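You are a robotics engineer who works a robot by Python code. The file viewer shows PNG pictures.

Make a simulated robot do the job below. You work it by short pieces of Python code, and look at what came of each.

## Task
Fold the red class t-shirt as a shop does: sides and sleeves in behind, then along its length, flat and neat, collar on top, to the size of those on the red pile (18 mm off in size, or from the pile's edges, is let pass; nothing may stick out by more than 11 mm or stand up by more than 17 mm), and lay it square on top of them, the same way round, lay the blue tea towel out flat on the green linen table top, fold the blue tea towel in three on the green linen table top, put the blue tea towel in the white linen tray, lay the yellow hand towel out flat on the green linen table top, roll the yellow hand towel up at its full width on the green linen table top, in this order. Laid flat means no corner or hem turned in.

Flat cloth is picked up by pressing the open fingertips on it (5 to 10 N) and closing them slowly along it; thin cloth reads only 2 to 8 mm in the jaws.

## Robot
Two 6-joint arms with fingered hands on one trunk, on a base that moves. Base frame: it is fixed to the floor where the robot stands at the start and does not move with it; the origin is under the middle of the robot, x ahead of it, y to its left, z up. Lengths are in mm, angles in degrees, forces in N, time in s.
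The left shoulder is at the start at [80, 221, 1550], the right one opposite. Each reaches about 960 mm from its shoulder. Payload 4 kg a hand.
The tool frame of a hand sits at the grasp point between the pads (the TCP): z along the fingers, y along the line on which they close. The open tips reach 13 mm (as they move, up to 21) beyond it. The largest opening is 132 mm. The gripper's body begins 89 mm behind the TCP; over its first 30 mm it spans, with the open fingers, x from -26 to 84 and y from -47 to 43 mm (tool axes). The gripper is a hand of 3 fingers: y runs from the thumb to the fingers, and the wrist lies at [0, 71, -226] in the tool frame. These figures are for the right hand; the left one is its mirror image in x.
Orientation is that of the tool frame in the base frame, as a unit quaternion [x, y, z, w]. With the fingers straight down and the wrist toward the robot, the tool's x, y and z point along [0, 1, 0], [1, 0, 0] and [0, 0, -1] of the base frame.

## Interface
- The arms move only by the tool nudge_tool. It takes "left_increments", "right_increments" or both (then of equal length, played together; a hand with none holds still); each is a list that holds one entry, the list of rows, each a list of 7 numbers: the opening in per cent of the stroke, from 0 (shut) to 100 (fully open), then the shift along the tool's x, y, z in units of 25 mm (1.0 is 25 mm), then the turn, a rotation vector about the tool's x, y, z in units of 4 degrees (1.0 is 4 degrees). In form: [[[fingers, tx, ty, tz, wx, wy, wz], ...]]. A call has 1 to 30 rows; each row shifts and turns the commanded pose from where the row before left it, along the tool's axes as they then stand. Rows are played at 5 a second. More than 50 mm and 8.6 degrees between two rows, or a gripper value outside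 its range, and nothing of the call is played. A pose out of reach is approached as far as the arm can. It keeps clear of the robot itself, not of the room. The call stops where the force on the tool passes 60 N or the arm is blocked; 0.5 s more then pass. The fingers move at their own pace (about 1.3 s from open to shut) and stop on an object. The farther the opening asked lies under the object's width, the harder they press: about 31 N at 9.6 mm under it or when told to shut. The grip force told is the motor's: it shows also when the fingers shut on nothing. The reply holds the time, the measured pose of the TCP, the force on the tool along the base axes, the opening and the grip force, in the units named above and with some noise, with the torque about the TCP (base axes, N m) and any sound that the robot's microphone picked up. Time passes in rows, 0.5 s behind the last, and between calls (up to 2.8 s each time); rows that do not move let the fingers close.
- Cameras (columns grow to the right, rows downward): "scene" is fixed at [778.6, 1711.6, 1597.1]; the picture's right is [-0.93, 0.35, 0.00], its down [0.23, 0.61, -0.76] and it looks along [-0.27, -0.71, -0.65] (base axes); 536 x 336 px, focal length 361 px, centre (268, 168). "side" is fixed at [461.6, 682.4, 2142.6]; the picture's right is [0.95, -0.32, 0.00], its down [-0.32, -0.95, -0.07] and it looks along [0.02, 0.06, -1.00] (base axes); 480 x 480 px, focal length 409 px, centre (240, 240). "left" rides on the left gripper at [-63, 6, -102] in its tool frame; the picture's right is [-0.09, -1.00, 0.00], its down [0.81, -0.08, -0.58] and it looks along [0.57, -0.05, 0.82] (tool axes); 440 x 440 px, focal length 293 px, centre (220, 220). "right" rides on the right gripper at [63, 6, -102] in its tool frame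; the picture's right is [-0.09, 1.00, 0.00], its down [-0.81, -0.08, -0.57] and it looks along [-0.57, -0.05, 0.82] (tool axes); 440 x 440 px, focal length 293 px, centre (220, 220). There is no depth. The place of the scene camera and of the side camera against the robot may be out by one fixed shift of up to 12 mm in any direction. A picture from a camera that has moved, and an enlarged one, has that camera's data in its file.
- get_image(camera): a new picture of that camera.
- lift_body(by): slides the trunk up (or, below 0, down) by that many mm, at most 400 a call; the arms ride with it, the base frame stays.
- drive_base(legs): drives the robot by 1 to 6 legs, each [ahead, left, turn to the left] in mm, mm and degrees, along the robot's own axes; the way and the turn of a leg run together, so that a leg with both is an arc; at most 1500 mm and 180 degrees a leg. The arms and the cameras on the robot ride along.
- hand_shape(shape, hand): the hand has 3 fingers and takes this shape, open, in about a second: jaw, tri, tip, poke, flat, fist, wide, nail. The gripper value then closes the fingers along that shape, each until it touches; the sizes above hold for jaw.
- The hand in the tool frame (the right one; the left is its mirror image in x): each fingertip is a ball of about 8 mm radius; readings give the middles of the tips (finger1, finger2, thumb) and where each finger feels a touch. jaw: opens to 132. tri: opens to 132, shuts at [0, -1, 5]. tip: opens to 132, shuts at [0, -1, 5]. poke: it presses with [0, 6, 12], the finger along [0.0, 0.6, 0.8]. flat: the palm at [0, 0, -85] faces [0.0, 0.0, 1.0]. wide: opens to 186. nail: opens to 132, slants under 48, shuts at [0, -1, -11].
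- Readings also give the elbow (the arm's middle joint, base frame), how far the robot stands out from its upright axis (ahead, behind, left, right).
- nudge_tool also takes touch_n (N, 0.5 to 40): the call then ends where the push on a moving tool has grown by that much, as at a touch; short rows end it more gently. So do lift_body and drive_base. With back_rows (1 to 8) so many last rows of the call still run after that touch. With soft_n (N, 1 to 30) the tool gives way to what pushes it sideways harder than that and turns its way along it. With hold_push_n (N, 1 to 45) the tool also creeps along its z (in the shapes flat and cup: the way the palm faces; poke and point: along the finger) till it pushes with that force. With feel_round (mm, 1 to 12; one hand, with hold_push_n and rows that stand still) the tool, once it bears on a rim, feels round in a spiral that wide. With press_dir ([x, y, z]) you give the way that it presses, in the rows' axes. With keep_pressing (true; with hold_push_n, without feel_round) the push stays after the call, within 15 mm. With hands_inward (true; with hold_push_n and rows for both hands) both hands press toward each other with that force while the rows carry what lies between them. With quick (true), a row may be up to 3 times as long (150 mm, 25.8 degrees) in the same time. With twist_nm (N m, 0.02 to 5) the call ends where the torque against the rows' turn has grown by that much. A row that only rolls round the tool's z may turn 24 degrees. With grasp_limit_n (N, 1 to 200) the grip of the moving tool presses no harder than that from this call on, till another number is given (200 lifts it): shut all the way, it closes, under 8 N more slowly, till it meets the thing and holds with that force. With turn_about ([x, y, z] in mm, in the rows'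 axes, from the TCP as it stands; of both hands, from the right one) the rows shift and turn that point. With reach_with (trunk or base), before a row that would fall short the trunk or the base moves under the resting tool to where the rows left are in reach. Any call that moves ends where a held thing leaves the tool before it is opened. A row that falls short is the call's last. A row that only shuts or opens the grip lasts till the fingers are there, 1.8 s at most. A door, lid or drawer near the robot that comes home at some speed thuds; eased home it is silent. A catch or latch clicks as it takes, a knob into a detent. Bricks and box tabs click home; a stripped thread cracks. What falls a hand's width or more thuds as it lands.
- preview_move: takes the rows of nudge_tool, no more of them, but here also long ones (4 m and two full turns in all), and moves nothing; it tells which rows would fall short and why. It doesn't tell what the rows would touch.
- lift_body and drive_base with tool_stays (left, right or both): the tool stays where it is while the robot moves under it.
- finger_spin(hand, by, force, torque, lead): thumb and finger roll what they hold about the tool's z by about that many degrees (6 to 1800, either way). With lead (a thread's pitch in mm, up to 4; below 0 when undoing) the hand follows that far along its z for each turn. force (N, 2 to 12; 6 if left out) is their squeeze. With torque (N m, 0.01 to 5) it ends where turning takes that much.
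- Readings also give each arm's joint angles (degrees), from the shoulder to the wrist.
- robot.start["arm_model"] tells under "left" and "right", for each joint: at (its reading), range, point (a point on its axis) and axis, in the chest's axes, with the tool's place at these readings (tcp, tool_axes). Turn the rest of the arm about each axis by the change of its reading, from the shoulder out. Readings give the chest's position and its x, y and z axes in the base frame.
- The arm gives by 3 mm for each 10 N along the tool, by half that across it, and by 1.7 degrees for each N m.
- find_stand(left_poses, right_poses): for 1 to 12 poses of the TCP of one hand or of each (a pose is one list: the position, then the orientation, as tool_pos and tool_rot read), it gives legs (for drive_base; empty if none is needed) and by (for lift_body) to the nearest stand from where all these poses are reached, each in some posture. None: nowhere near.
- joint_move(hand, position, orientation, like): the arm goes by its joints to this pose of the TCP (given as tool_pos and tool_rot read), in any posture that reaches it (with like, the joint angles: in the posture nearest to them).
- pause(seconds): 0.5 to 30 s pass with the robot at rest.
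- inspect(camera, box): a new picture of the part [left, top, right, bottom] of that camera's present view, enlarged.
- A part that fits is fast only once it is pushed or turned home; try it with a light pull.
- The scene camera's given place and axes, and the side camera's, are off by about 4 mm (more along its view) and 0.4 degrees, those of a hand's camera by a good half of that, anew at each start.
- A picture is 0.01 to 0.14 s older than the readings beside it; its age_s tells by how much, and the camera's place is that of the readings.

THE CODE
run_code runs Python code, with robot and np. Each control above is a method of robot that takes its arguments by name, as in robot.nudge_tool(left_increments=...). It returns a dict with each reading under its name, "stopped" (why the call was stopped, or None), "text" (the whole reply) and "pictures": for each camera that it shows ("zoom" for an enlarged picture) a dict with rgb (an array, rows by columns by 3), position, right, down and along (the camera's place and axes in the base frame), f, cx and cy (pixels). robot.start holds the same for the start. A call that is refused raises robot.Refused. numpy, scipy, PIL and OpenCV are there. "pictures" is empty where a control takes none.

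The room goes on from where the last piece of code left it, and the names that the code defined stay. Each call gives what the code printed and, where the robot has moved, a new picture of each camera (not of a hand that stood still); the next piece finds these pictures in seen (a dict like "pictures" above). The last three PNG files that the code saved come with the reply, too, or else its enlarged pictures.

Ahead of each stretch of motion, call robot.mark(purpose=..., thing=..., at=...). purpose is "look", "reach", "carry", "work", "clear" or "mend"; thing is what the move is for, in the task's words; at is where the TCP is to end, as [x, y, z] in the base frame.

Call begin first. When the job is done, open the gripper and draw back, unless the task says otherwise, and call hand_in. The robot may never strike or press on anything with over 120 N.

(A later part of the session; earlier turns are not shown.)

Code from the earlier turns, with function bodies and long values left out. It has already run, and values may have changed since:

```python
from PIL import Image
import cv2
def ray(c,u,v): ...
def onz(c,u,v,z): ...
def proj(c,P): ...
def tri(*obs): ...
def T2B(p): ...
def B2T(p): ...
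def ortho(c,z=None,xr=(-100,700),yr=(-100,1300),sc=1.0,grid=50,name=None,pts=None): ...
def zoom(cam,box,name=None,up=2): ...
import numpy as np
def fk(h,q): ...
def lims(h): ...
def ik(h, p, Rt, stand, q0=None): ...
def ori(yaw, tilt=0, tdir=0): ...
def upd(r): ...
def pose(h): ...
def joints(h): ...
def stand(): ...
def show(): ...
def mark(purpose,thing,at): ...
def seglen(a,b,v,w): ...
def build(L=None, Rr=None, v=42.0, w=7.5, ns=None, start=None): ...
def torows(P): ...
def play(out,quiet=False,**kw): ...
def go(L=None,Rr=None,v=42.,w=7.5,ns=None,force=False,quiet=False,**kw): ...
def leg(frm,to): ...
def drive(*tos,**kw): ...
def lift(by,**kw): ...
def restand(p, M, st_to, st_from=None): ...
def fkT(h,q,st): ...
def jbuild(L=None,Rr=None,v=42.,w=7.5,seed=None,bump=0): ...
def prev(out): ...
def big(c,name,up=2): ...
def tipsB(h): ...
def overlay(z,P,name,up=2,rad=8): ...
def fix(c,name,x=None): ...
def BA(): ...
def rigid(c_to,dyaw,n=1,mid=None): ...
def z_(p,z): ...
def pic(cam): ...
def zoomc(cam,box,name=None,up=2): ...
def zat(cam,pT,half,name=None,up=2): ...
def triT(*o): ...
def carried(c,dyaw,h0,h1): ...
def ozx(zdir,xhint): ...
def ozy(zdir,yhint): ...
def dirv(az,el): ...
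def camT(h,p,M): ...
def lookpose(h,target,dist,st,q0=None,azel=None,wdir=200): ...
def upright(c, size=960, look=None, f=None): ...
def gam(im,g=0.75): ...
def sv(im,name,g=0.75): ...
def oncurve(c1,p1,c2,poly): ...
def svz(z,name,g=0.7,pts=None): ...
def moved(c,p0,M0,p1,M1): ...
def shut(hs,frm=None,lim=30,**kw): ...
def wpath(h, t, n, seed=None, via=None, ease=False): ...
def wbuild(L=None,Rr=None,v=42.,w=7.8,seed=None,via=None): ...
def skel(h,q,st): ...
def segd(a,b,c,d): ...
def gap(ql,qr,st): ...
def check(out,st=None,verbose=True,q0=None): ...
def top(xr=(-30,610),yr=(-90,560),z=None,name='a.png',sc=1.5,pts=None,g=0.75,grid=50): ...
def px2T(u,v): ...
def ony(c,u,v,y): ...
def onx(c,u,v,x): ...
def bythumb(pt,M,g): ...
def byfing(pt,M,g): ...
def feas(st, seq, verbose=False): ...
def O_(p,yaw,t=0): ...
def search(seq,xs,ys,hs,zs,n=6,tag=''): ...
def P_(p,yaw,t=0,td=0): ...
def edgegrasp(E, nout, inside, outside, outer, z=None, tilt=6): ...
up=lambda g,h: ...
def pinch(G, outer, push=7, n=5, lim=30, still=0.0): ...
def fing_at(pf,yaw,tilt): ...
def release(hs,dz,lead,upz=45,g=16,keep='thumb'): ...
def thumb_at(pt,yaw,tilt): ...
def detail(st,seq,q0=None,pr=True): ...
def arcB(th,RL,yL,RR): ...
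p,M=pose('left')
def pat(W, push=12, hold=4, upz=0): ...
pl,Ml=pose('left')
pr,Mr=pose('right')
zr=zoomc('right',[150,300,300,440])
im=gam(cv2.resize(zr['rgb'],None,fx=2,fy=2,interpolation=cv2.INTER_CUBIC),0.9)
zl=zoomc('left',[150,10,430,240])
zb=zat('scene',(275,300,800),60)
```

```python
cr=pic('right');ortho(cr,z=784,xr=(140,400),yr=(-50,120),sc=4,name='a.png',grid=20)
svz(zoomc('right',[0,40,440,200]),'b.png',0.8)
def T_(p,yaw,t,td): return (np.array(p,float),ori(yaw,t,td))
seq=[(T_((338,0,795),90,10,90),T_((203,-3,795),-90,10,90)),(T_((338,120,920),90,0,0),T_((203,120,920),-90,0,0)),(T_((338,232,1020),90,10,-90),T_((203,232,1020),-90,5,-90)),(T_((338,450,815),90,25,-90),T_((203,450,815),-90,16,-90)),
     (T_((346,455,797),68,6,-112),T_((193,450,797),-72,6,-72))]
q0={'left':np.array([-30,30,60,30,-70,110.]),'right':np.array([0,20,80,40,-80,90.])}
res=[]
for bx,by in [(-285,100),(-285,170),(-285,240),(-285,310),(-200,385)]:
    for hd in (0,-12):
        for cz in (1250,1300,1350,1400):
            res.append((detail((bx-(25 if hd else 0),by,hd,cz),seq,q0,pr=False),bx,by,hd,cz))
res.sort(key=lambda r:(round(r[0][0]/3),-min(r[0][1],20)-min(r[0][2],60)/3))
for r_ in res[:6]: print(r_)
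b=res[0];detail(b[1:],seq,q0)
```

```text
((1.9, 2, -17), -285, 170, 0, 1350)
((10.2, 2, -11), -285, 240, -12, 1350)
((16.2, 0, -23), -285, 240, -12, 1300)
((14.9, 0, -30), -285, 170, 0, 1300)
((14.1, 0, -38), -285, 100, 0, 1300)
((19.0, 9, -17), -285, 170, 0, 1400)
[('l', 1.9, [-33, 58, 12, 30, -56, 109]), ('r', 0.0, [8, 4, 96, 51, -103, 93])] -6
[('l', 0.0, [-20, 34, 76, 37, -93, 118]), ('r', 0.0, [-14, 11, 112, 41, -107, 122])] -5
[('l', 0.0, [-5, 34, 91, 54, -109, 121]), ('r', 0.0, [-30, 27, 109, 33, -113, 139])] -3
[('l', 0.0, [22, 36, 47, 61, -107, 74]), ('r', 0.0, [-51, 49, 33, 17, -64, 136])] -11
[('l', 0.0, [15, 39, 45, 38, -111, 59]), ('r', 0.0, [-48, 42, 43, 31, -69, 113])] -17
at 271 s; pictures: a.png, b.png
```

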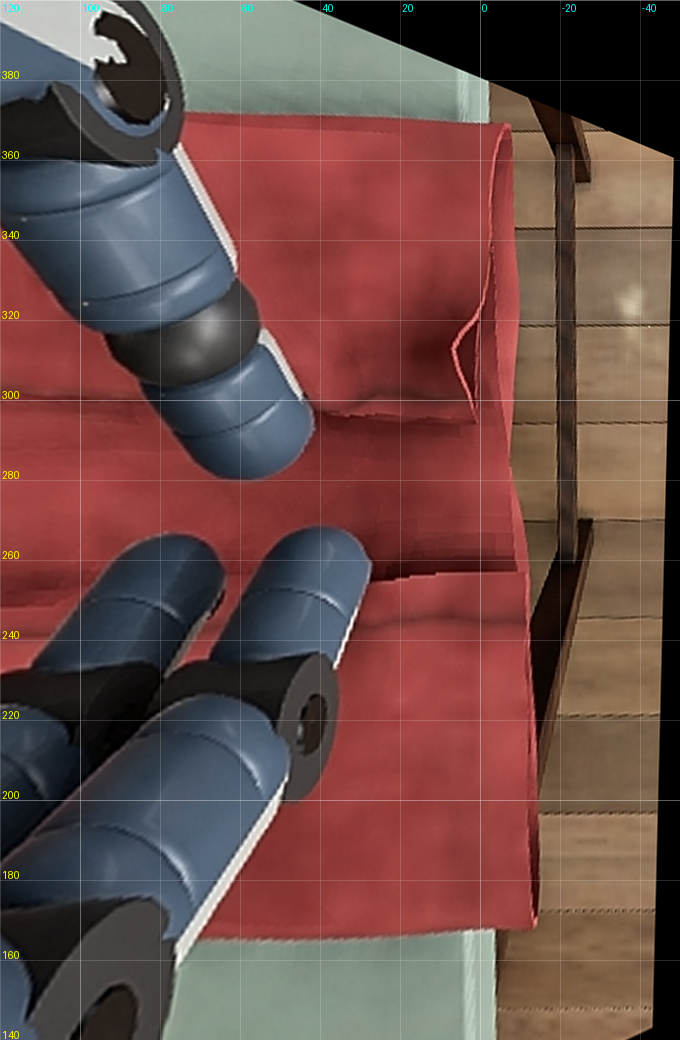

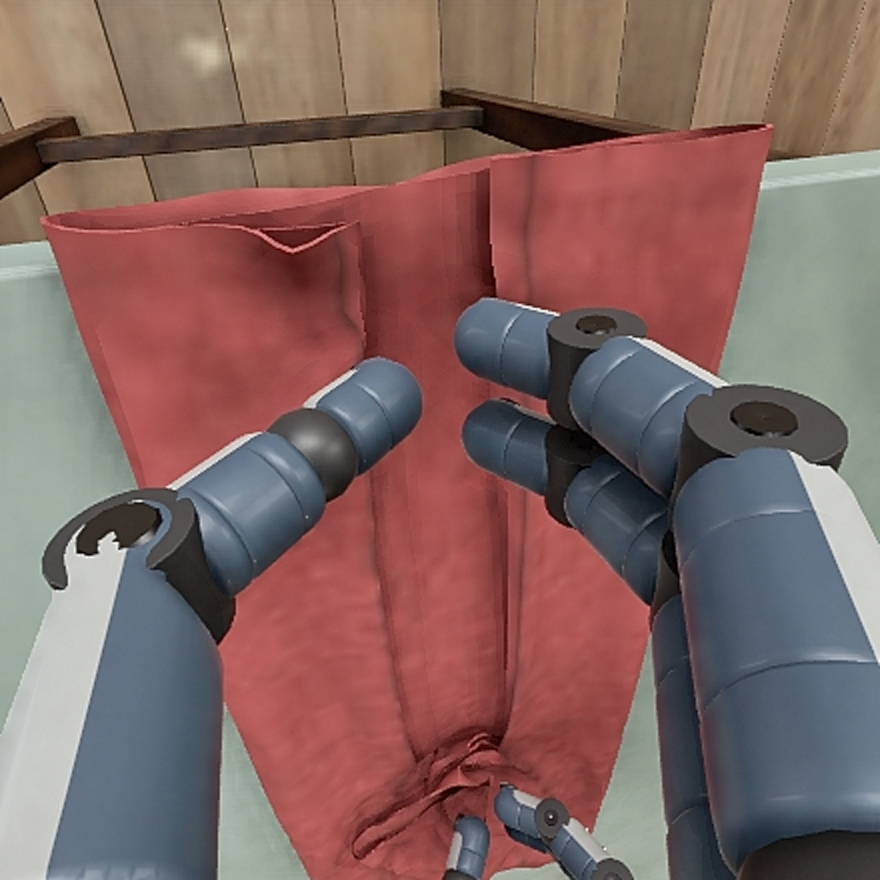

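```python
import inspect as _i
show()
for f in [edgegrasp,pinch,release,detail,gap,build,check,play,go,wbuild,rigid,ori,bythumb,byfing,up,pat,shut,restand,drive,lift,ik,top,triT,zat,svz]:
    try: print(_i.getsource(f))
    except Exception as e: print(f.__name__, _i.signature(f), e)
```

```text
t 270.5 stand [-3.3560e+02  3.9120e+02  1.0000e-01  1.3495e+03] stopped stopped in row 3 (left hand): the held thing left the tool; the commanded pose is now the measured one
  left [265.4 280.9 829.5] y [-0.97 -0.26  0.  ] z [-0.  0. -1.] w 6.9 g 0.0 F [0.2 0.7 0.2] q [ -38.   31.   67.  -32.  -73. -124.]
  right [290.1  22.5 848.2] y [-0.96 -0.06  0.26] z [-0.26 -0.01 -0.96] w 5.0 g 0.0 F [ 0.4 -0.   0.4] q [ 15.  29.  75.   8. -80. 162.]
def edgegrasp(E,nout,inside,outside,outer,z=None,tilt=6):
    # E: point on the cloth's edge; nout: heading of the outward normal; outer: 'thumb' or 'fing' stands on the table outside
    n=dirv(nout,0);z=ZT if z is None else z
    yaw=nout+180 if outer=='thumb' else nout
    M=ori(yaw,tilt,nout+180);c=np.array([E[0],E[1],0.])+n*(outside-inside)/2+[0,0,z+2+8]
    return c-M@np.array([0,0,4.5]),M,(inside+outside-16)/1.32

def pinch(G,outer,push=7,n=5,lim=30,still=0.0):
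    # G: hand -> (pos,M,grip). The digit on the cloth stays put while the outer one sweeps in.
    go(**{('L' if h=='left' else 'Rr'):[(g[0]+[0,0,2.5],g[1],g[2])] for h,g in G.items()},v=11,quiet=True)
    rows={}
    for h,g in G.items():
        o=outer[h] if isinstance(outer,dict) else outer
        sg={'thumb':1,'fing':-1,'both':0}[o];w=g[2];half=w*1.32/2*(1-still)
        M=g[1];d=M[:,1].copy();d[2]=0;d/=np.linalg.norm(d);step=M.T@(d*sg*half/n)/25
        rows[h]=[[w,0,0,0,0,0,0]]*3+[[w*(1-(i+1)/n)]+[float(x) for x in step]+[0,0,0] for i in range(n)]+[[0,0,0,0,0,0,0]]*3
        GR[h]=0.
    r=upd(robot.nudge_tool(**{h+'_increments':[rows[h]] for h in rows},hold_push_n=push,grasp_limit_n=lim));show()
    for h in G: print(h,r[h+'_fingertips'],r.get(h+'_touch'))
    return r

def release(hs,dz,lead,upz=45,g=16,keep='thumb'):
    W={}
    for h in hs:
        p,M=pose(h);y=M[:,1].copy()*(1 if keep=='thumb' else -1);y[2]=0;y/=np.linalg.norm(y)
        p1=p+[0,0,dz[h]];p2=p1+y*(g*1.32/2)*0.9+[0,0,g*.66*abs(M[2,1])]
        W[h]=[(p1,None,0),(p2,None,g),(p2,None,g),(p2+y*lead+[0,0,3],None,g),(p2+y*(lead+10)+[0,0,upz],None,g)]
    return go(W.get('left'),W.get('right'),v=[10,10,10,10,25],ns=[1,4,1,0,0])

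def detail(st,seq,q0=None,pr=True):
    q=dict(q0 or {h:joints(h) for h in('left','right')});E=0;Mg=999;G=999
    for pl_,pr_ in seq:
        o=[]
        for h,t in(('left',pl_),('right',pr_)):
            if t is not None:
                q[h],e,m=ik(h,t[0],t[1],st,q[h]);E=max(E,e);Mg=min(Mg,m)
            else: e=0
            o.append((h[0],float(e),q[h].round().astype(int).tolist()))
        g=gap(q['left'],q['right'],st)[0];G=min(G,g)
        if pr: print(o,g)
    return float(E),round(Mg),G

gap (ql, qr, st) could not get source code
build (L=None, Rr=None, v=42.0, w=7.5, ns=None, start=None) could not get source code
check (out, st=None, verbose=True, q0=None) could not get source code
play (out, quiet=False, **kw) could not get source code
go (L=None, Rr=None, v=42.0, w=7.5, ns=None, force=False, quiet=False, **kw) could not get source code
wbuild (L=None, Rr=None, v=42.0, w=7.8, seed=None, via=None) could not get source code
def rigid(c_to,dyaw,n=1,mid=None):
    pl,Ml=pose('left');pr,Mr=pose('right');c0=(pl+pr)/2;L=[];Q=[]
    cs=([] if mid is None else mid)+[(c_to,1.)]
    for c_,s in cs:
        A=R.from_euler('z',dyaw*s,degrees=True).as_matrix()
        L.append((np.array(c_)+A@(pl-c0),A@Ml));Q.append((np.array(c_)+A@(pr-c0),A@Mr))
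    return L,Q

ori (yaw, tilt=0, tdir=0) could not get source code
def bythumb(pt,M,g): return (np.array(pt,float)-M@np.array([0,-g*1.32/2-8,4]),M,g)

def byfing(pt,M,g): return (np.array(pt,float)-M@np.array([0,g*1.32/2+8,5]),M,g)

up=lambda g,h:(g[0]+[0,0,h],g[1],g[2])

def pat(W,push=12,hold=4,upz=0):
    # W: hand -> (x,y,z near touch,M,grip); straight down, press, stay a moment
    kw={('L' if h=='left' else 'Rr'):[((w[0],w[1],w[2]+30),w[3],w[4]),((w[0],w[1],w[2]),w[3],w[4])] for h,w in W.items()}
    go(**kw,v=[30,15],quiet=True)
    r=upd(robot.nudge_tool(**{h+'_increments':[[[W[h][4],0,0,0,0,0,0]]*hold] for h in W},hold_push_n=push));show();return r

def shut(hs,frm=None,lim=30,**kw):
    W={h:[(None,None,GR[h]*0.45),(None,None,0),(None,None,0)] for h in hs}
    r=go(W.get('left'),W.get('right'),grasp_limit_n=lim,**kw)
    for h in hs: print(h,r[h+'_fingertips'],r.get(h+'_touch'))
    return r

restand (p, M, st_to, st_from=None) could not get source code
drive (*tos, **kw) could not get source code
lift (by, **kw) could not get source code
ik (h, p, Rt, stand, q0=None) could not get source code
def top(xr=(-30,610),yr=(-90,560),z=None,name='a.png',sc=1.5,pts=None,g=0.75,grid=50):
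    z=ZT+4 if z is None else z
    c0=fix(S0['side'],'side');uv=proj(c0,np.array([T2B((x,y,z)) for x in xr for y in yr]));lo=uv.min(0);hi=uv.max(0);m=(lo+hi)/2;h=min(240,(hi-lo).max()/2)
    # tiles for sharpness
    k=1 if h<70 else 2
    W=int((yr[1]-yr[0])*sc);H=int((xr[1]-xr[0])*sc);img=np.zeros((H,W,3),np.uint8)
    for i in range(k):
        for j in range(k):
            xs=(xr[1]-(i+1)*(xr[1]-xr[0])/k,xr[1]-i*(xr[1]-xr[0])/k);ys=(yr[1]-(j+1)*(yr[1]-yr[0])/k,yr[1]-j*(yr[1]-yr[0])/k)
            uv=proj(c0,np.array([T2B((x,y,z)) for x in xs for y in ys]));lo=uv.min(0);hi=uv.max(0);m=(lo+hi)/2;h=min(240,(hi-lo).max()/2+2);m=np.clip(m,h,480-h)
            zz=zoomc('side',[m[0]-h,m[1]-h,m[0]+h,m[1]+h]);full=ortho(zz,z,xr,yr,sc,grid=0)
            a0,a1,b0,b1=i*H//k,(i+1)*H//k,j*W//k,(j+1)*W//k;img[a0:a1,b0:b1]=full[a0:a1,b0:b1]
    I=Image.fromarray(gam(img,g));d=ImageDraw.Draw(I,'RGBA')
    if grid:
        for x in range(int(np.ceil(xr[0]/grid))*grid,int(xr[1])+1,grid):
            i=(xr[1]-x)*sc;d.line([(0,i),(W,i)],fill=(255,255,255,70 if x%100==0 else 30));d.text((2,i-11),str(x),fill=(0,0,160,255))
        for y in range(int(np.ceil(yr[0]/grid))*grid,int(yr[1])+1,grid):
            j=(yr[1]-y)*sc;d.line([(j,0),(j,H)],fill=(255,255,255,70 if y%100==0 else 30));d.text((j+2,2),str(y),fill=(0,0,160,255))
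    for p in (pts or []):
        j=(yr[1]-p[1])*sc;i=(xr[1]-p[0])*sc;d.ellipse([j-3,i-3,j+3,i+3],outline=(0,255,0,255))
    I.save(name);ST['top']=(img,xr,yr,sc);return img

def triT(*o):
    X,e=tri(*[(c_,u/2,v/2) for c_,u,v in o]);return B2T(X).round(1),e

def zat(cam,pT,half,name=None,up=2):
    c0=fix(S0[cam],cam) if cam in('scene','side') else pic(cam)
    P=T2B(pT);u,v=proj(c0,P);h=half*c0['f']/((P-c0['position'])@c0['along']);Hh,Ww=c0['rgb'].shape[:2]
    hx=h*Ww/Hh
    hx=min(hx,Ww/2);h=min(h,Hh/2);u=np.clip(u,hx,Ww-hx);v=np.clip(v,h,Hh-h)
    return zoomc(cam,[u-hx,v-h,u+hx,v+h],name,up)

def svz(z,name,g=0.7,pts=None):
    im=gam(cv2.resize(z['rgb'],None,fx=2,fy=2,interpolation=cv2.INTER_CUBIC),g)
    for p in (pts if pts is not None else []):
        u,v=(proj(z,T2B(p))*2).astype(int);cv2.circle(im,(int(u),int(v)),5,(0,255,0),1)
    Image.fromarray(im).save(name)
at 271 s; pictures: none, as the robot has not moved
```

```python
top((-30,610),(-90,800),name='a.png',sc=1.3)
c=pic('scene');svz(c,'b.png')
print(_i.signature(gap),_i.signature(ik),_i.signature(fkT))
print(robot.start['arm_model']['left'])
print(joints('left'),joints('right'))
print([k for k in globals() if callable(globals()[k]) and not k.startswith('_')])
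```

```text
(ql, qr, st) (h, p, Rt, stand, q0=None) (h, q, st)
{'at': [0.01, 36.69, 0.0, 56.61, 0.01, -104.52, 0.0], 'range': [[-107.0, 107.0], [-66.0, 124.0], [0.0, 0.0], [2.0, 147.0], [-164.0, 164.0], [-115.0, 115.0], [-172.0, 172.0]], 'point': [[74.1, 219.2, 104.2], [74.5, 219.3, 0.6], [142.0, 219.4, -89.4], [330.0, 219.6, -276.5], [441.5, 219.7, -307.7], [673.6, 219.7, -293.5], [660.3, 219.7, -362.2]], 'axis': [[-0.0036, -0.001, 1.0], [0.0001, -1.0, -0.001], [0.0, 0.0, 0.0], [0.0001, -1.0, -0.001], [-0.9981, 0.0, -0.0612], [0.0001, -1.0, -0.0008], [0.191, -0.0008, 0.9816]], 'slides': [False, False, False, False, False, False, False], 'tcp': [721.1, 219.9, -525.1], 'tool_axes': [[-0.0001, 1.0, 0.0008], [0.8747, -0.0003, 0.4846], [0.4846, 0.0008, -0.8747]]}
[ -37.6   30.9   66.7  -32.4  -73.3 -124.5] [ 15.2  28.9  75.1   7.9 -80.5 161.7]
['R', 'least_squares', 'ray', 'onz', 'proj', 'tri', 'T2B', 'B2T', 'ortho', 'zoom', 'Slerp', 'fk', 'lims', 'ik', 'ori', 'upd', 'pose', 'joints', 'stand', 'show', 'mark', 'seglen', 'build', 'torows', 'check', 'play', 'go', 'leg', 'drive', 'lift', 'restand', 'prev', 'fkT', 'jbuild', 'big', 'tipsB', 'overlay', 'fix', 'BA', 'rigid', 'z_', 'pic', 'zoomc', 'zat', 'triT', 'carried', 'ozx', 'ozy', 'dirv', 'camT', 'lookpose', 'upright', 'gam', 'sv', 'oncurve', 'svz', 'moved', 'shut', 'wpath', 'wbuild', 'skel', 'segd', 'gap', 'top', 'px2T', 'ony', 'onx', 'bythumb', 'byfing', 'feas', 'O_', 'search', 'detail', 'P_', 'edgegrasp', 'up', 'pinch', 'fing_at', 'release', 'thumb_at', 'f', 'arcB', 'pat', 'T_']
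at 271 s; pictures: a.png, b.png
```

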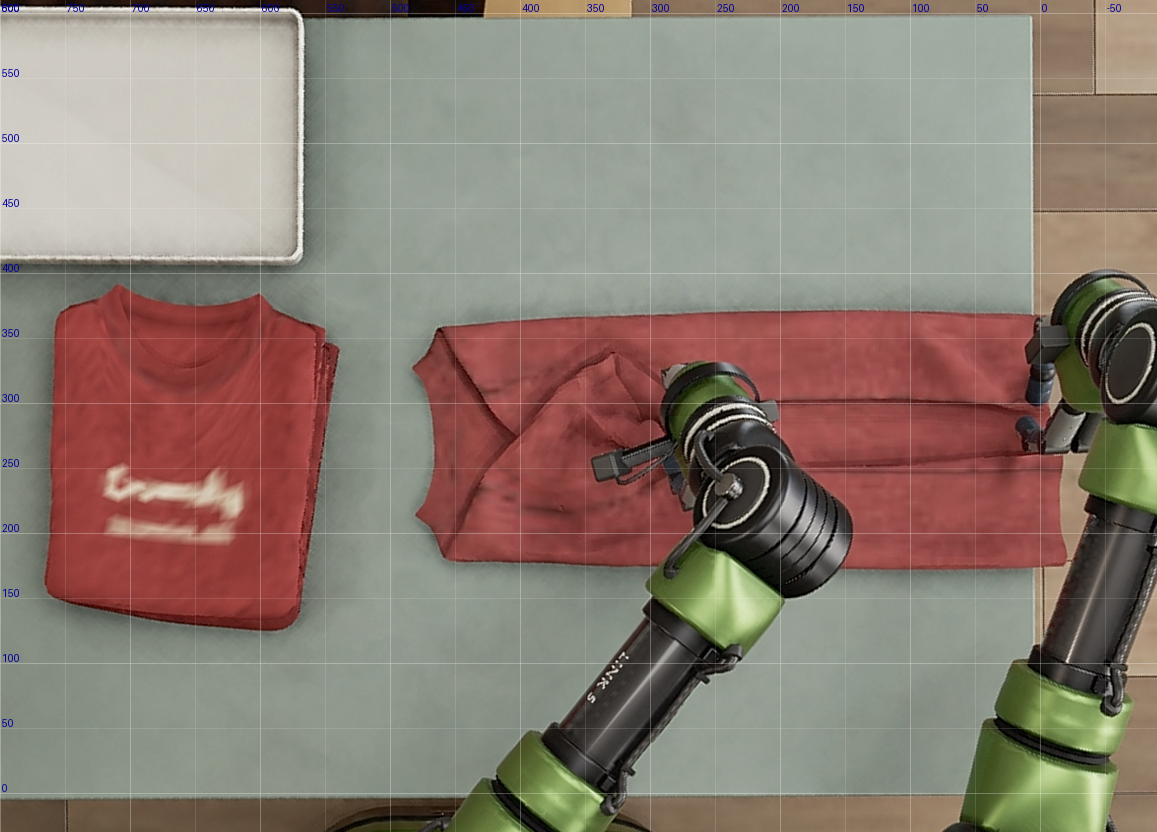

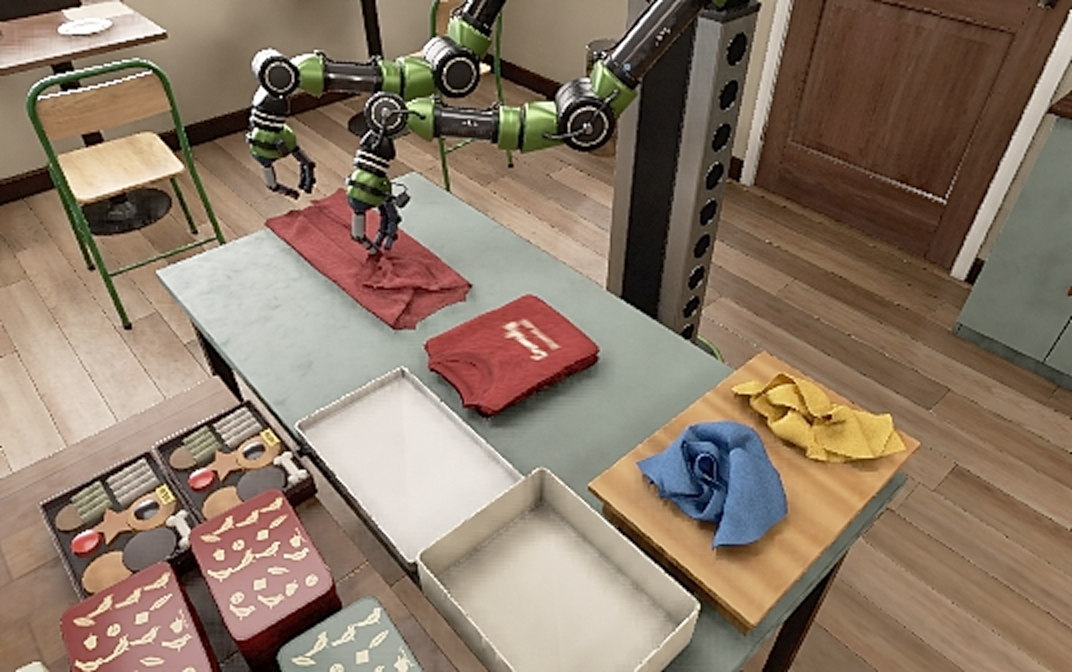

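```python
import itertools,time
def tl(yaw,tx,ty):
    t=np.hypot(tx,ty);return ori(yaw,t,np.degrees(np.arctan2(ty,tx)))
def seedq(h,p,M,st):
    best=None
    for q0 in ([0,30,70,0,-80,-90],[0,30,70,0,-80,90],[0,30,70,0,-80,0],[0,30,70,0,-80,-160],[0,30,70,0,-80,160]):
        q,e,m=ik(h,p,M,st,np.array(q0,float))
        if best is None or (e<1 and (best[1]>=1 or m>best[2])) or (best[1]>=1 and e<best[1]): best=(q,e,m)
    return best
t0=time.time();res=[]
for asg in ('Lfar','Lnear'):
  for st in [(x,y,hd,z) for hd,xs in((0,[-285]),(20,[-330]),(40,[-330]),(-20,[-330])) for x in xs for y in(0,100,200,300,400) for z in(1250,1350)]:
    xl,xr=(345,197) if asg=='Lfar' else (197,345)
    seq=[]
    for (y,z,t) in((12,792,10),(235,960,12),(462,812,15)):
        tL=t if asg=='Lnear' else t-6;tR=t if asg=='Lfar' else t-6
        seq.append(((np.array([xl,y,z]),tl(90,tL,0)),(np.array([xr,y,z]),tl(-90,tR,0))))
    q0={'left':np.array([0,30,70,0,-80,-90.]),'right':np.array([0,30,70,0,-80,90.])}
    for h,i in(('left',0),('right',1)): q0[h]=seedq(h,*seq[0][i],st)[0]
    E,Mg,G=detail(st,seq,q0,pr=False);res.append((asg,st,round(E,1),Mg,G))
print(time.time()-t0)
for r in sorted(res,key=lambda r:(r[2]>2,-r[4]))[:14]: print(r)
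print([r for r in sorted(res,key=lambda r:r[2]) if r[4]>25][:10])
```

```text
93.46423292160034
('Lnear', (-330, 0, 40, 1250), 1.5, 0, 3)
('Lnear', (-330, 100, 40, 1350), 0.0, 14, -3)
('Lnear', (-330, 200, 20, 1350), 0.0, 15, -6)
('Lnear', (-285, 300, 0, 1350), 0.0, 12, -16)
('Lfar', (-285, 200, 0, 1350), 0.0, 14, -18)
('Lnear', (-330, 100, 40, 1250), 0.0, 3, -28)
('Lfar', (-330, 300, -20, 1250), 0.0, 4, -30)
('Lnear', (-330, 200, 20, 1250), 0.0, 4, -31)
('Lfar', (-330, 200, -20, 1350), 0.0, 9, -33)
('Lfar', (-285, 200, 0, 1250), 0.0, 3, -40)
('Lnear', (-285, 300, 0, 1250), 0.0, 2, -41)
('Lfar', (-285, 100, 0, 1350), 0.0, 7, -45)
('Lnear', (-285, 0, 0, 1350), 112.8, 0, 21)
('Lnear', (-330, 0, -20, 1250), 158.1, 0, 14)
[]
at 271 s; pictures: none, as the robot has not moved
```

```python
st=(-330,0,40,1250)
def mkseq(asg,xs=(345,197),tt=(10,12,15),d=6,yaws=(90,-90),ys=(12,235,462)):
    xl,xr=xs if asg=='Lfar' else xs[::-1];seq=[]
    for (y,z,t) in zip(ys,(792,960,812),tt):
        tL=t if asg=='Lnear' else t-d;tR=t if asg=='Lfar' else t-d
        seq.append(((np.array([xl,y,z]),tl(yaws[0],tL,0)),(np.array([xr,y,z]),tl(yaws[1],tR,0))))
    return seq
def dd(st,seq,pr=True):
    q0={h:seedq(h,*seq[0][i],st)[0] for h,i in(('left',0),('right',1))}
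    q=dict(q0);E=0;Mg=999;G=999
    for a,b in seq:
        o=[]
        for h,t in(('left',a),('right',b)):
            q[h],e,m=ik(h,t[0],t[1],st,q[h]);E=max(E,e);Mg=min(Mg,m);o.append((h[0],round(float(e)),q[h].round().astype(int).tolist()))
        g=gap(q['left'],q['right'],st);G=min(G,g[0])
        if pr: print(o,g)
    return round(E,1),round(Mg),G,q
r=dd(st,mkseq('Lnear'))
print(skel('left',r[3]['left'],st));print(skel('right',r[3]['right'],st))
r=dd((-285,170,0,1350),mkseq('Lfar'))
r=dd((-285,170,0,1450),mkseq('Lfar'))
```

```text
[('l', 0, [-54, 34, 71, 37, -86, 104]), ('r', 0, [32, 15, 102, 40, -103, 110])] (3, 2, 1)
[('l', 2, [-31, 41, 88, 47, -115, 103]), ('r', 0, [7, 37, 97, 31, -104, 136])] (21, 4, 2)
[('l', 0, [-10, 44, 57, 43, -106, 65]), ('r', 0, [-10, 54, 37, 23, -57, 130])] (20, 4, 2)
[(array([-407.24291113,  218.84436623, 1250.5999915 ]), array([-158.99247113,  361.86542038, 1005.68889108]), 65), (array([-158.99247113,  361.86542038, 1005.68889108]), array([ 138.60076283,  532.75564979, 1029.85735227]), 55), (array([ 138.60076283,  532.75564979, 1029.85735227]), array([168.52990504, 462.        , 918.25184089]), 50), (array([168.52990504, 462.        , 918.25184089]), array([193.11771432, 462.        , 826.48888739]), 38), (array([168.52990504, 462.        , 918.25184089]), array([236.14471288, 468.        , 936.36917405]), 20)]
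[(array([-123.38640856, -119.4457897 , 1250.19997947]), array([  87.92038169,  129.6779527 , 1062.1733288 ]), 65), (array([  87.92038169,  129.6779527 , 1062.1733288 ]), array([ 309.72428533,  391.29932901, 1034.83823093]), 55), (array([ 309.72428533,  391.29932901, 1034.83823093]), array([327.79220885, 462.        , 920.64571747]), 50), (array([327.79220885, 462.        , 920.64571747]), array([342.65348302, 462.        , 826.81532511]), 38), (array([327.79220885, 462.        , 920.64571747]), array([396.93039269, 456.        , 931.59613002]), 20)]
[('l', 0, [-30, 42, 41, 37, -63, 107]), ('r', 0, [1, -3, 106, 40, -93, 91])] (21, 2, 4)
[('l', 0, [-9, 29, 91, 40, -104, 112]), ('r', 0, [-32, 14, 115, 28, -96, 129])] (1, 1, 2)
[('l', 0, [16, 24, 74, 41, -99, 77]), ('r', 0, [-53, 29, 65, 17, -55, 132])] (-25, 1, 2)
[('l', 24, [-30, 48, 12, -130, 42, -94]), ('r', 0, [1, -3, 89, 41, -80, 81])] (2, 2, 4)
[('l', 84, [-8, 65, 2, -138, 80, -96]), ('r', 0, [-32, 7, 105, 28, -82, 121])] (97, 1, 1)
[('l', 30, [16, 52, 2, -136, 73, -131]), ('r', 0, [-53, 35, 39, 24, -35, 122])] (50, 2, 4)
at 271 s; pictures: none, as the robot has not moved
```

```python
def sk(st,a,b,q=None):
    q=dict(q or {'left':np.array([-30,42,60,37,-80,107.]),'right':np.array([0,5,100,40,-93,95.])});o=[]
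    for h,t in(('left',a),('right',b)):
        q[h],e,m=ik(h,t[0],t[1],st,q[h]);o.append((h[0],round(float(e)),round(m),q[h].round().astype(int).tolist()))
    return o,gap(q['left'],q['right'],st),q
for zc in(1280,1350):
  for rel in(-120,-170,-220,-270):
    for z in(792,892):
        a=(np.array([350,12,z]),tl(90,3,0));b=(np.array([190,12,z]),tl(-90,12,0))
        o,g,_=sk((-280,12-rel,0,zc),a,b);print(zc,rel,z,o,g)
```

```text
1280 -120 792 [('l', 0, 37, [-26, 37, 62, 35, -78, 114]), ('r', 0, 18, [-6, -3, 118, 39, -97, 102])] (39, 2, 4)
1280 -120 892 [('l', 0, 25, [-26, 40, 73, 34, -90, 123]), ('r', 0, 5, [-6, 4, 128, 42, -110, 114])] (39, 2, 4)
1280 -170 792 [('l', 0, 42, [-31, 42, 53, 34, -73, 116]), ('r', 0, 14, [3, -4, 118, 41, -101, 96])] (39, 2, 4)
1280 -170 892 [('l', 0, 30, [-31, 44, 66, 32, -85, 124]), ('r', 0, 1, [3, 4, 129, 45, -114, 109])] (39, 2, 4)
1280 -220 792 [('l', 0, 37, [-34, 49, 39, 34, -65, 115]), ('r', 0, 8, [11, -3, 117, 44, -107, 91])] (39, 2, 4)
1280 -220 892 [('l', 0, 36, [-34, 49, 55, 31, -79, 125]), ('r', 12, 0, [11, 3, 129, 48, -115, 103])] (43, 2, 4)
1280 -270 792 [('l', 6, 10, [-38, 63, 12, 38, -51, 109]), ('r', 0, 4, [19, -1, 115, 45, -111, 85])] (35, 2, 4)
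1280 -270 892 [('l', 0, 39, [-38, 57, 41, 31, -71, 124]), ('r', 26, 0, [18, 2, 128, 49, -115, 97])] (46, 2, 4)
1350 -120 792 [('l', 0, 46, [-26, 38, 48, 37, -68, 107]), ('r', 0, 28, [-6, -6, 108, 39, -87, 95])] (39, 2, 4)
1350 -120 892 [('l', 0, 33, [-26, 37, 66, 34, -82, 117]), ('r', 0, 14, [-6, -2, 122, 39, -101, 106])] (39, 2, 4)
1350 -170 792 [('l', 0, 33, [-31, 45, 35, 38, -61, 106]), ('r', 0, 23, [3, -6, 109, 41, -92, 88])] (39, 2, 4)
1350 -170 892 [('l', 0, 38, [-31, 42, 57, 33, -77, 118]), ('r', 0, 10, [3, -2, 122, 42, -105, 100])] (39, 2, 4)
1350 -220 792 [('l', 7, 10, [-34, 57, 12, 42, -49, 100]), ('r', 0, 17, [11, -5, 108, 42, -98, 82])] (33, 2, 4)
1350 -220 892 [('l', 0, 44, [-34, 48, 46, 33, -70, 119]), ('r', 0, 5, [11, -1, 121, 45, -110, 94])] (39, 2, 4)
1350 -270 792 [('l', 27, 10, [-38, 57, 12, 43, -43, 102]), ('r', 0, 12, [19, -3, 106, 42, -103, 77])] (19, 2, 4)
1350 -270 892 [('l', 0, 20, [-38, 60, 22, 35, -58, 115]), ('r', 0, 0, [19, 1, 119, 47, -115, 89])] (39, 2, 4)
at 271 s; pictures: none, as the robot has not moved
```

```python
zs=zat('side',(270,0,782),130);svz(zs,'a.png')
zc=zat('scene',(270,0,782),110);svz(zc,'b.png',pts=[(170,5,780),(370,5,780),(170,-14,782),(370,-8,782)])
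zr=pic('right');svz(zr,'c.png',pts=[(x,5,780) for x in range(100,451,50)])
```

```text
at 271 s; pictures: a.png, b.png, c.png
```

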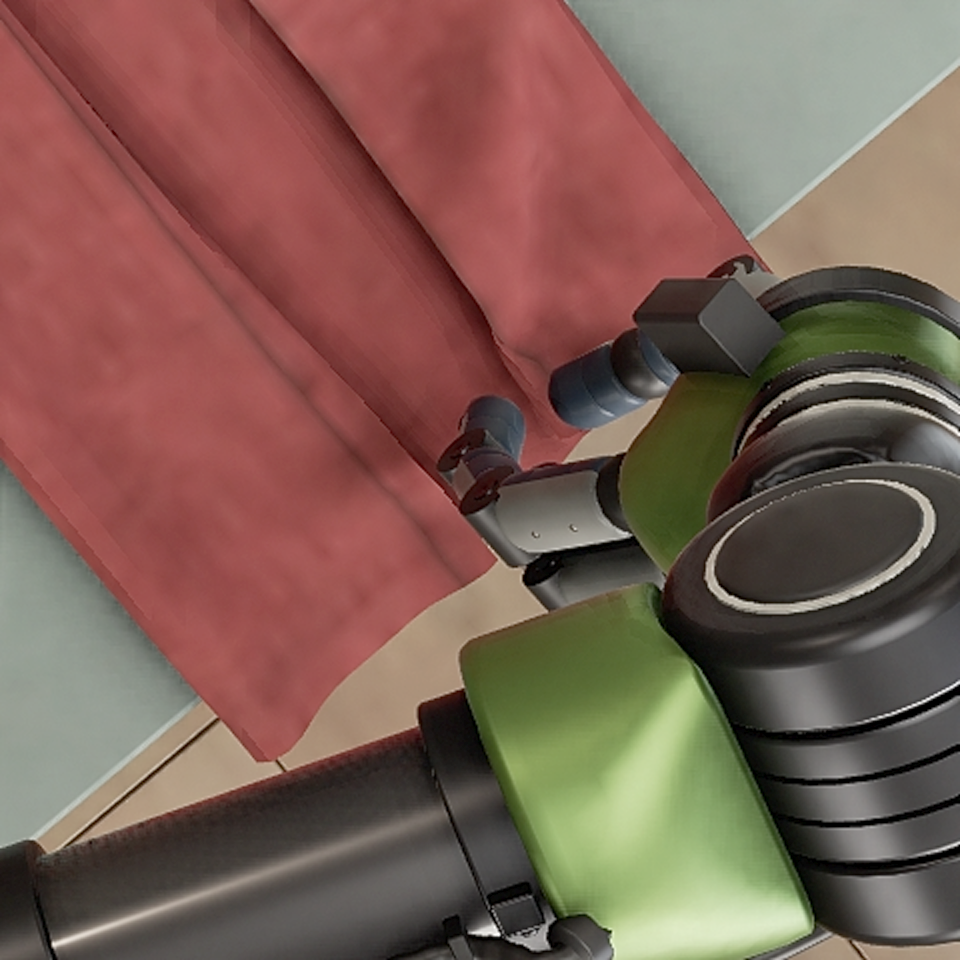

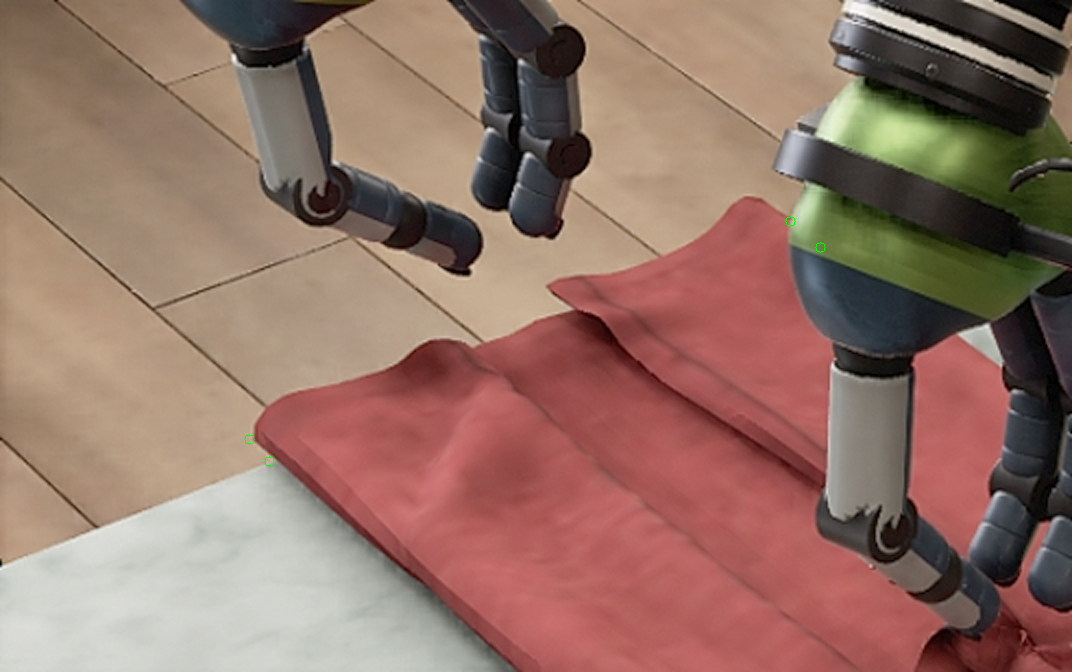

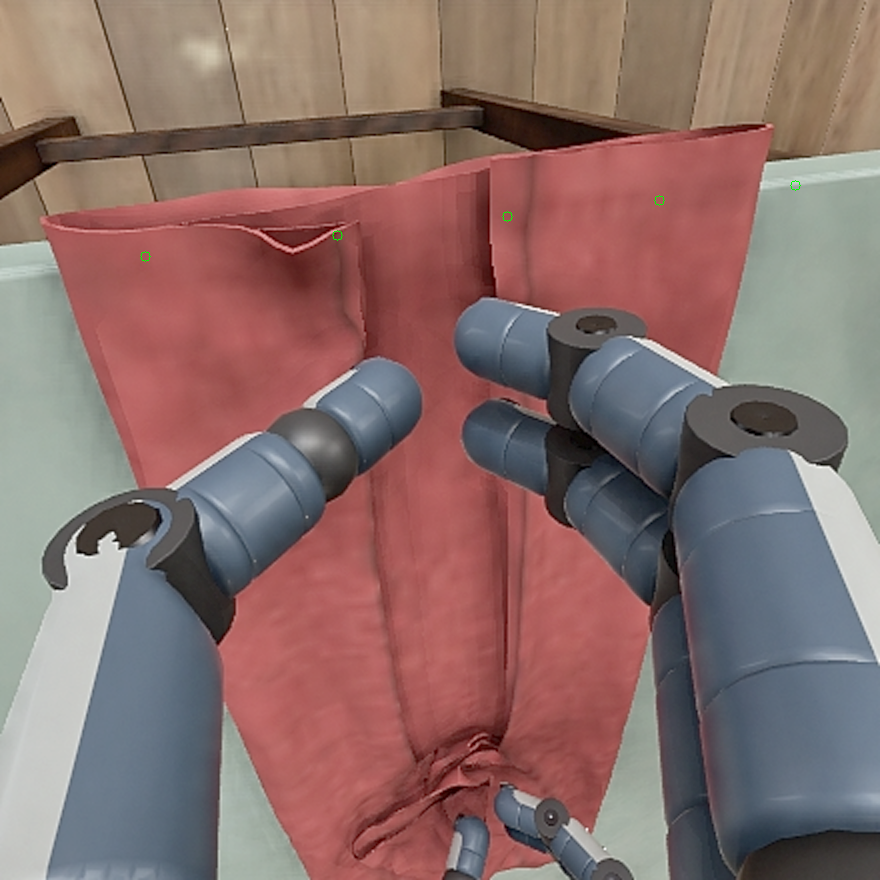

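```python
print('near',triT((zr,773,125),(zs,266,762),(zc,748,197)))
print('far',triT((zr,42,217),(zc,256,434)))
for u,v in((140,226),(200,226),(660,140),(600,147),(130,208),(200,197)): print((u,v),B2T(onz(zr,u/2,v/2,785)).round(1) if True else '')
for u,v in((10,268),(30,266),(790,180),(860,173)): print('edge',B2T(onz(zr,u/2,v/2,780)).round(1))
def hp(h,x,y,z,th,g,tx):
    M=tl(90 if h=='left' else -90,tx,th)
    return (byfing if h=='left' else bythumb)((x,y,z),M,g)
for st in[(-280,120,0,1300),(-280,150,0,1300),(-280,150,0,1270)]:
    print(st);q=None
    for (y,z,th,g,txl,txr) in[(23,850,30,29,3,8),(23,794,30,29,3,8),(23,793,7,8,3,8),(50,882,5,0,3,16)]:
        o,g_,q=sk(st,hp('left',350,y,z,th,g,txl),hp('right',190,y,z,th,g,txr),q);print(o,g_)
    st2=(-280,st[1]+385,0,st[3])
    for (y,z,tL,tR) in[(450,815,-22,-12),(450,803,-22,-15)]:
        o,g_,q=sk(st2,hp('left',350,y,z,tL,0,3),hp('right',190,y,z,tR,0,14),q);print(o,g_)
```

```text
near (array([178.8, -16.2, 794.6]), [0.9, 2.8, 3.5])
far (array([368.3,  -7.4, 783.6]), [0.4, 0.4])
(140, 226) [347.9  -3.7 785. ]
(200, 226) [334.2  -2.3 785. ]
(660, 140) [206.4 -12.8 785. ]
(600, 147) [225.1 -12.3 785. ]
(130, 208) [348.9  -8.  785. ]
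(200, 197) [332.5  -9.  785. ]
edge [381.3   4.1 780. ]
edge [376.8   4.1 780. ]
edge [152.7   3.2 780. ]
edge [125.    3.4 780. ]
(-280, 120, 0, 1300)
[('l', 0, 32, [-36, 53, 38, 7, -83, 125]), ('r', 0, 13, [11, -1, 109, 73, -102, 98])] (29, 2, 4)
[('l', 1, 10, [-36, 61, 12, 7, -65, 122]), ('r', 0, 16, [11, -2, 101, 71, -99, 89])] (28, 2, 4)
[('l', 0, 37, [-28, 38, 57, 28, -78, 116]), ('r', 0, 19, [-3, -2, 113, 47, -96, 101])] (31, 2, 4)
[('l', 0, 22, [-25, 37, 74, 30, -93, 120]), ('r', 0, 17, [-10, -1, 127, 42, -98, 111])] (48, 2, 4)
[('l', 0, 34, [-13, 28, 71, 60, -81, 102]), ('r', 0, 21, [-23, 0, 117, 21, -94, 114])] (48, 2, 4)
[('l', 0, 35, [-13, 28, 70, 60, -80, 101]), ('r', 0, 22, [-25, 0, 115, 18, -93, 114])] (47, 2, 4)
(-280, 150, 0, 1300)
[('l', 0, 16, [-38, 63, 18, 7, -73, 126]), ('r', 0, 9, [16, 0, 108, 74, -106, 96])] (29, 2, 4)
[('l', 12, 10, [-38, 61, 12, 7, -63, 124]), ('r', 0, 12, [16, -1, 100, 72, -103, 87])] (21, 2, 4)
[('l', 0, 40, [-31, 42, 51, 28, -75, 116]), ('r', 0, 15, [2, -2, 113, 48, -100, 98])] (31, 2, 4)
[('l', 0, 25, [-27, 39, 70, 30, -90, 121]), ('r', 0, 14, [-5, -2, 128, 44, -101, 108])] (48, 2, 4)
[('l', 0, 37, [-16, 29, 69, 59, -78, 103]), ('r', 0, 19, [-18, -2, 119, 23, -96, 110])] (48, 2, 4)
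[('l', 0, 38, [-16, 29, 67, 59, -77, 101]), ('r', 0, 21, [-20, -2, 117, 19, -94, 110])] (47, 2, 4)
(-280, 150, 0, 1270)
[('l', 0, 29, [-38, 59, 31, 6, -82, 127]), ('r', 0, 8, [16, 1, 112, 76, -107, 101])] (29, 2, 4)
[('l', 5, 10, [-38, 63, 12, 7, -66, 125]), ('r', 0, 10, [16, -1, 105, 73, -105, 92])] (26, 2, 4)
[('l', 0, 36, [-31, 42, 57, 27, -79, 119]), ('r', 0, 12, [2, -1, 116, 49, -103, 102])] (31, 2, 4)
[('l', 0, 22, [-27, 41, 73, 30, -93, 123]), ('r', 0, 10, [-5, 1, 130, 45, -105, 112])] (48, 2, 4)
[('l', 0, 35, [-16, 29, 74, 58, -80, 107]), ('r', 0, 15, [-18, 0, 122, 23, -100, 112])] (48, 2, 4)
[('l', 0, 36, [-16, 29, 72, 59, -79, 106]), ('r', 0, 16, [-20, 0, 121, 19, -99, 112])] (47, 2, 4)
at 271 s; pictures: none, as the robot has not moved
```

```python
for st in[(-280,60,0,1350),(-280,100,0,1300)]:
    print(st);q=None
    for (y,z,th,g,txl,txr) in[(23,794,28,29,3,10),(23,793,7,8,3,10),(50,882,5,0,3,16)]:
        o,g_,q=sk(st,hp('left',351,y,z,th,g,txl),hp('right',189,y,z,th,g,txr),q);print(o,g_)
    st2=(-280,st[1]+385,0,st[3])
    for (y,z,tL,tR) in[(450,803,-22,-15)]:
        o,g_,q=sk(st2,hp('left',351,y,z,tL,0,3),hp('right',189,y,z,tR,0,14),q);print(o,g_)
stA=(-280,100,0,1300);s0=stand()
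GL=hp('left',351,23,794,28,29,3);GRr=hp('right',189,23,794,28,29,10)
pl=restand(GL[0]+[0,25,70],GL[1],s0,stA);pr_=restand(GRr[0]+[-10,-50,70],GRr[1],s0,stA)
print(pl[0],pr_[0])
try:
    out=wbuild([(pl[0],pl[1],29)],[(pr_[0],pr_[1],29)],seed={'left':np.array([-33,50,45,8,-85,125.]),'right':np.array([11,0,109,73,-100,98.])})
    print(len(out['left']));print(check(out))
except Exception as e:
    import traceback;traceback.print_exc()
```

```text
(-280, 60, 0, 1350)
[('l', 0, 30, [-31, 47, 32, 10, -70, 118]), ('r', 0, 29, [1, -4, 96, 68, -86, 83])] (35, 2, 4)
[('l', 0, 39, [-23, 34, 57, 30, -76, 108]), ('r', 0, 33, [-12, -4, 106, 44, -82, 100])] (37, 2, 4)
[('l', 0, 24, [-19, 32, 75, 32, -91, 113]), ('r', 0, 28, [-20, -2, 119, 37, -86, 111])] (45, 1, 2)
[('l', 0, 33, [-7, 26, 63, 62, -82, 91]), ('r', 0, 33, [-33, 2, 104, 14, -82, 119])] (48, 2, 4)
(-280, 100, 0, 1300)
[('l', 0, 32, [-34, 50, 34, 9, -75, 122]), ('r', 0, 20, [8, -4, 104, 69, -95, 89])] (35, 2, 4)
[('l', 0, 35, [-26, 37, 60, 29, -80, 115]), ('r', 0, 22, [-6, -3, 114, 46, -93, 102])] (37, 2, 4)
[('l', 0, 21, [-23, 36, 76, 31, -94, 119]), ('r', 0, 19, [-13, -1, 126, 40, -96, 113])] (45, 1, 2)
[('l', 0, 33, [-11, 27, 71, 60, -82, 100]), ('r', 0, 23, [-28, 1, 114, 16, -92, 117])] (48, 2, 4)
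[ 406.02493589 -270.71854654  806.1726129 ] [ 234.2706765  -344.94819558  805.29759668]
Traceback (most recent call last):
  File "code106", line 13, in <module>
    out=wbuild([(pl[0],pl[1],29)],[(pr_[0],pr_[1],29)],seed={'left':np.array([-33,50,45,8,-85,125.]),'right':np.array([11,0,109,73,-100,98.])})
  File "<string>", line 18, in wbuild
  File "<string>", line 4, in wpath
IndexError: list index out of range
at 271 s; pictures: none, as the robot has not moved
```

```python
stA=(-280,60,0,1350)
pl=restand(GL[0]+[0,25,70],GL[1],stA);pr_=restand(GRr[0]+[-10,-50,70],GRr[1],stA)
print(pl[0],pr_[0],GL[0],GRr[0])
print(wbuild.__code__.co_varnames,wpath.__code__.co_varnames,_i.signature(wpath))
try:
    out=wbuild((pl[0],pl[1],29),(pr_[0],pr_[1],29),seed={'left':np.array([-31,47,45,10,-80,120.]),'right':np.array([1,-4,100,68,-90,88.])})
    print(type(out),len(out['left']));print(check(out))
except Exception as e:
    import traceback;traceback.print_exc()
```

```text
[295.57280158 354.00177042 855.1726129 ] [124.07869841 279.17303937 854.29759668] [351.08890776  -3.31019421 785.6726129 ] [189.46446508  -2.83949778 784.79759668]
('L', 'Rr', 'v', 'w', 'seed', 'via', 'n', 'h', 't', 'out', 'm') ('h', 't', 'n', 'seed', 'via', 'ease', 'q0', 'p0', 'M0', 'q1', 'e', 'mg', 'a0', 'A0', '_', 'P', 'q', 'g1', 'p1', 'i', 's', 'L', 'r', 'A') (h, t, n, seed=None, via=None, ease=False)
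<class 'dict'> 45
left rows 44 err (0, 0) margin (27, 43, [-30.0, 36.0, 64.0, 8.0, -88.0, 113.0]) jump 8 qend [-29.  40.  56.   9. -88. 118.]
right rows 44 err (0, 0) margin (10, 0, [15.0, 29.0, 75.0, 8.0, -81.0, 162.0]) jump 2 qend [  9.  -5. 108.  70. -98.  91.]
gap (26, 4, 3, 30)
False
at 271 s; pictures: none, as the robot has not moved
```

```python
pr_=restand(GRr[0]+[-10,-75,70],GRr[1],stA)
out=wbuild((pl[0],pl[1],29),(pr_[0],pr_[1],29),seed={'left':np.array([-31,47,45,10,-80,120.]),'right':np.array([1,-4,100,68,-90,88.])})
ok=check(out);print(ok)
for h in out:
    P=np.array([o[0] for o in out[h]]);print(h,P[:,2].min(),P[::8].round())
if ok:
    mark('reach','red class t-shirt',GL[0]);play(out)
    drive(stA[:3]);show()
```

```text
left rows 44 err (0, 0) margin (27, 43, [-30.0, 36.0, 64.0, 8.0, -88.0, 113.0]) jump 8 qend [-29.  40.  56.   9. -88. 118.]
right rows 44 err (0, 0) margin (10, 0, [15.0, 29.0, 75.0, 8.0, -81.0, 162.0]) jump 2 qend [  13.   -4.  108.   70. -102.   90.]
gap (41, 4, 3, 30)
True
left 829.5 [[265. 281. 830.]
 [271. 294. 834.]
 [276. 307. 839.]
 [282. 321. 844.]
 [287. 334. 848.]
 [293. 347. 853.]]
right 848.2 [[290.  22. 848.]
 [260.  65. 849.]
 [230. 107. 850.]
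 [200. 149. 852.]
 [169. 191. 853.]
 [139. 233. 854.]]
t 280.6 stand [-3.3560e+02  3.9120e+02  1.0000e-01  1.3495e+03] stopped None
  left [295.8 353.8 853.5] y [-0.02  0.88  0.47] z [ 0.06  0.47 -0.88] w 39.2 g 0.1 F [0.3 0.5 0.4] q [-29.  40.  56.   9. -88. 118.]
  right [121.7 254.1 853.8] y [ 0.04 -0.88 -0.46] z [ 0.17  0.46 -0.87] w 39.1 g 0.1 F [ 1.1 -0.7  0.4] q [  13.   -4.  108.   70. -101.   90.]
t 283.0 stand [-2.839e+02  6.480e+01 -2.000e-01  1.350e+03] stopped None
  left [347.5  24.2 852.2] y [-0.01  0.88  0.47] z [ 0.06  0.47 -0.88] w 39.2 g 0.0 F [0.1 0.4 0. ] q [-29.  40.  56.   9. -88. 118.]
  right [173.  -73.3 853.3] y [ 0.04 -0.88 -0.46] z [ 0.17  0.47 -0.87] w 39.1 g 0.1 F [ 0.2 -0.2  0.2] q [  13.   -4.  108.   70. -102.   90.]
t 283.0 stand [-2.839e+02  6.480e+01 -2.000e-01  1.350e+03] stopped None
  left [347.5  24.2 852.2] y [-0.01  0.88  0.47] z [ 0.06  0.47 -0.88] w 39.2 g 0.0 F [0.1 0.4 0. ] q [-29.  40.  56.   9. -88. 118.]
  right [173.  -73.3 853.3] y [ 0.04 -0.88 -0.46] z [ 0.17  0.47 -0.87] w 39.1 g 0.1 F [ 0.2 -0.2  0.2] q [  13.   -4.  108.   70. -102.   90.]
at 283 s; pictures: scene, right, left, side
```

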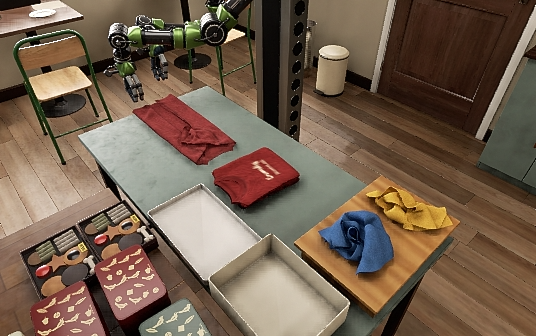

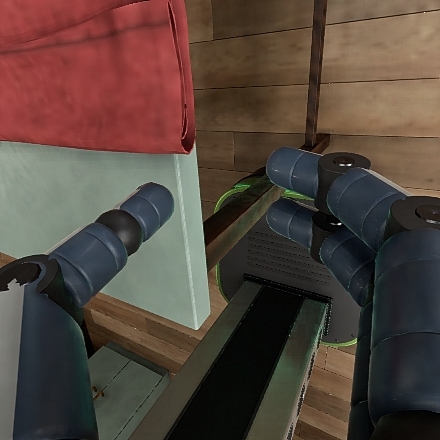

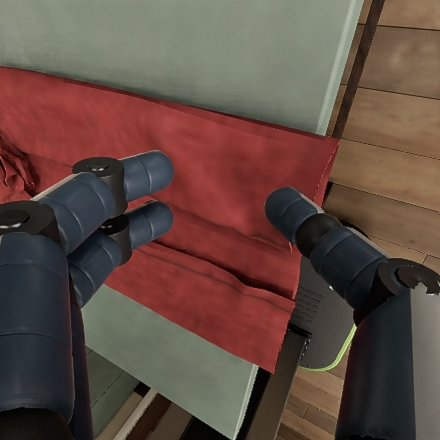

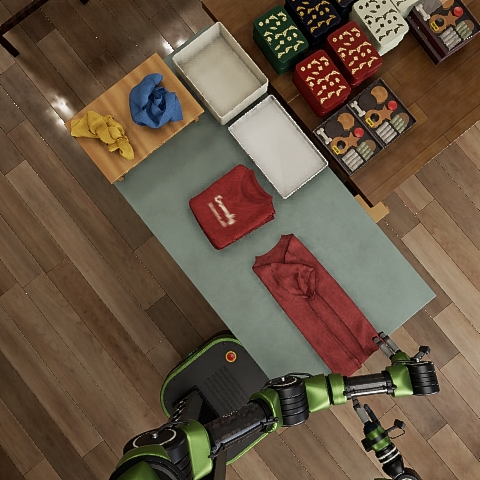

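```python
zl=pic('left');zr=pic('right');svz(zl,'a.png');svz(zr,'b.png')
zc=zat('scene',(270,0,782),120);svz(zc,'c.png')
```

```text
at 283 s; pictures: a.png, b.png, c.png
```

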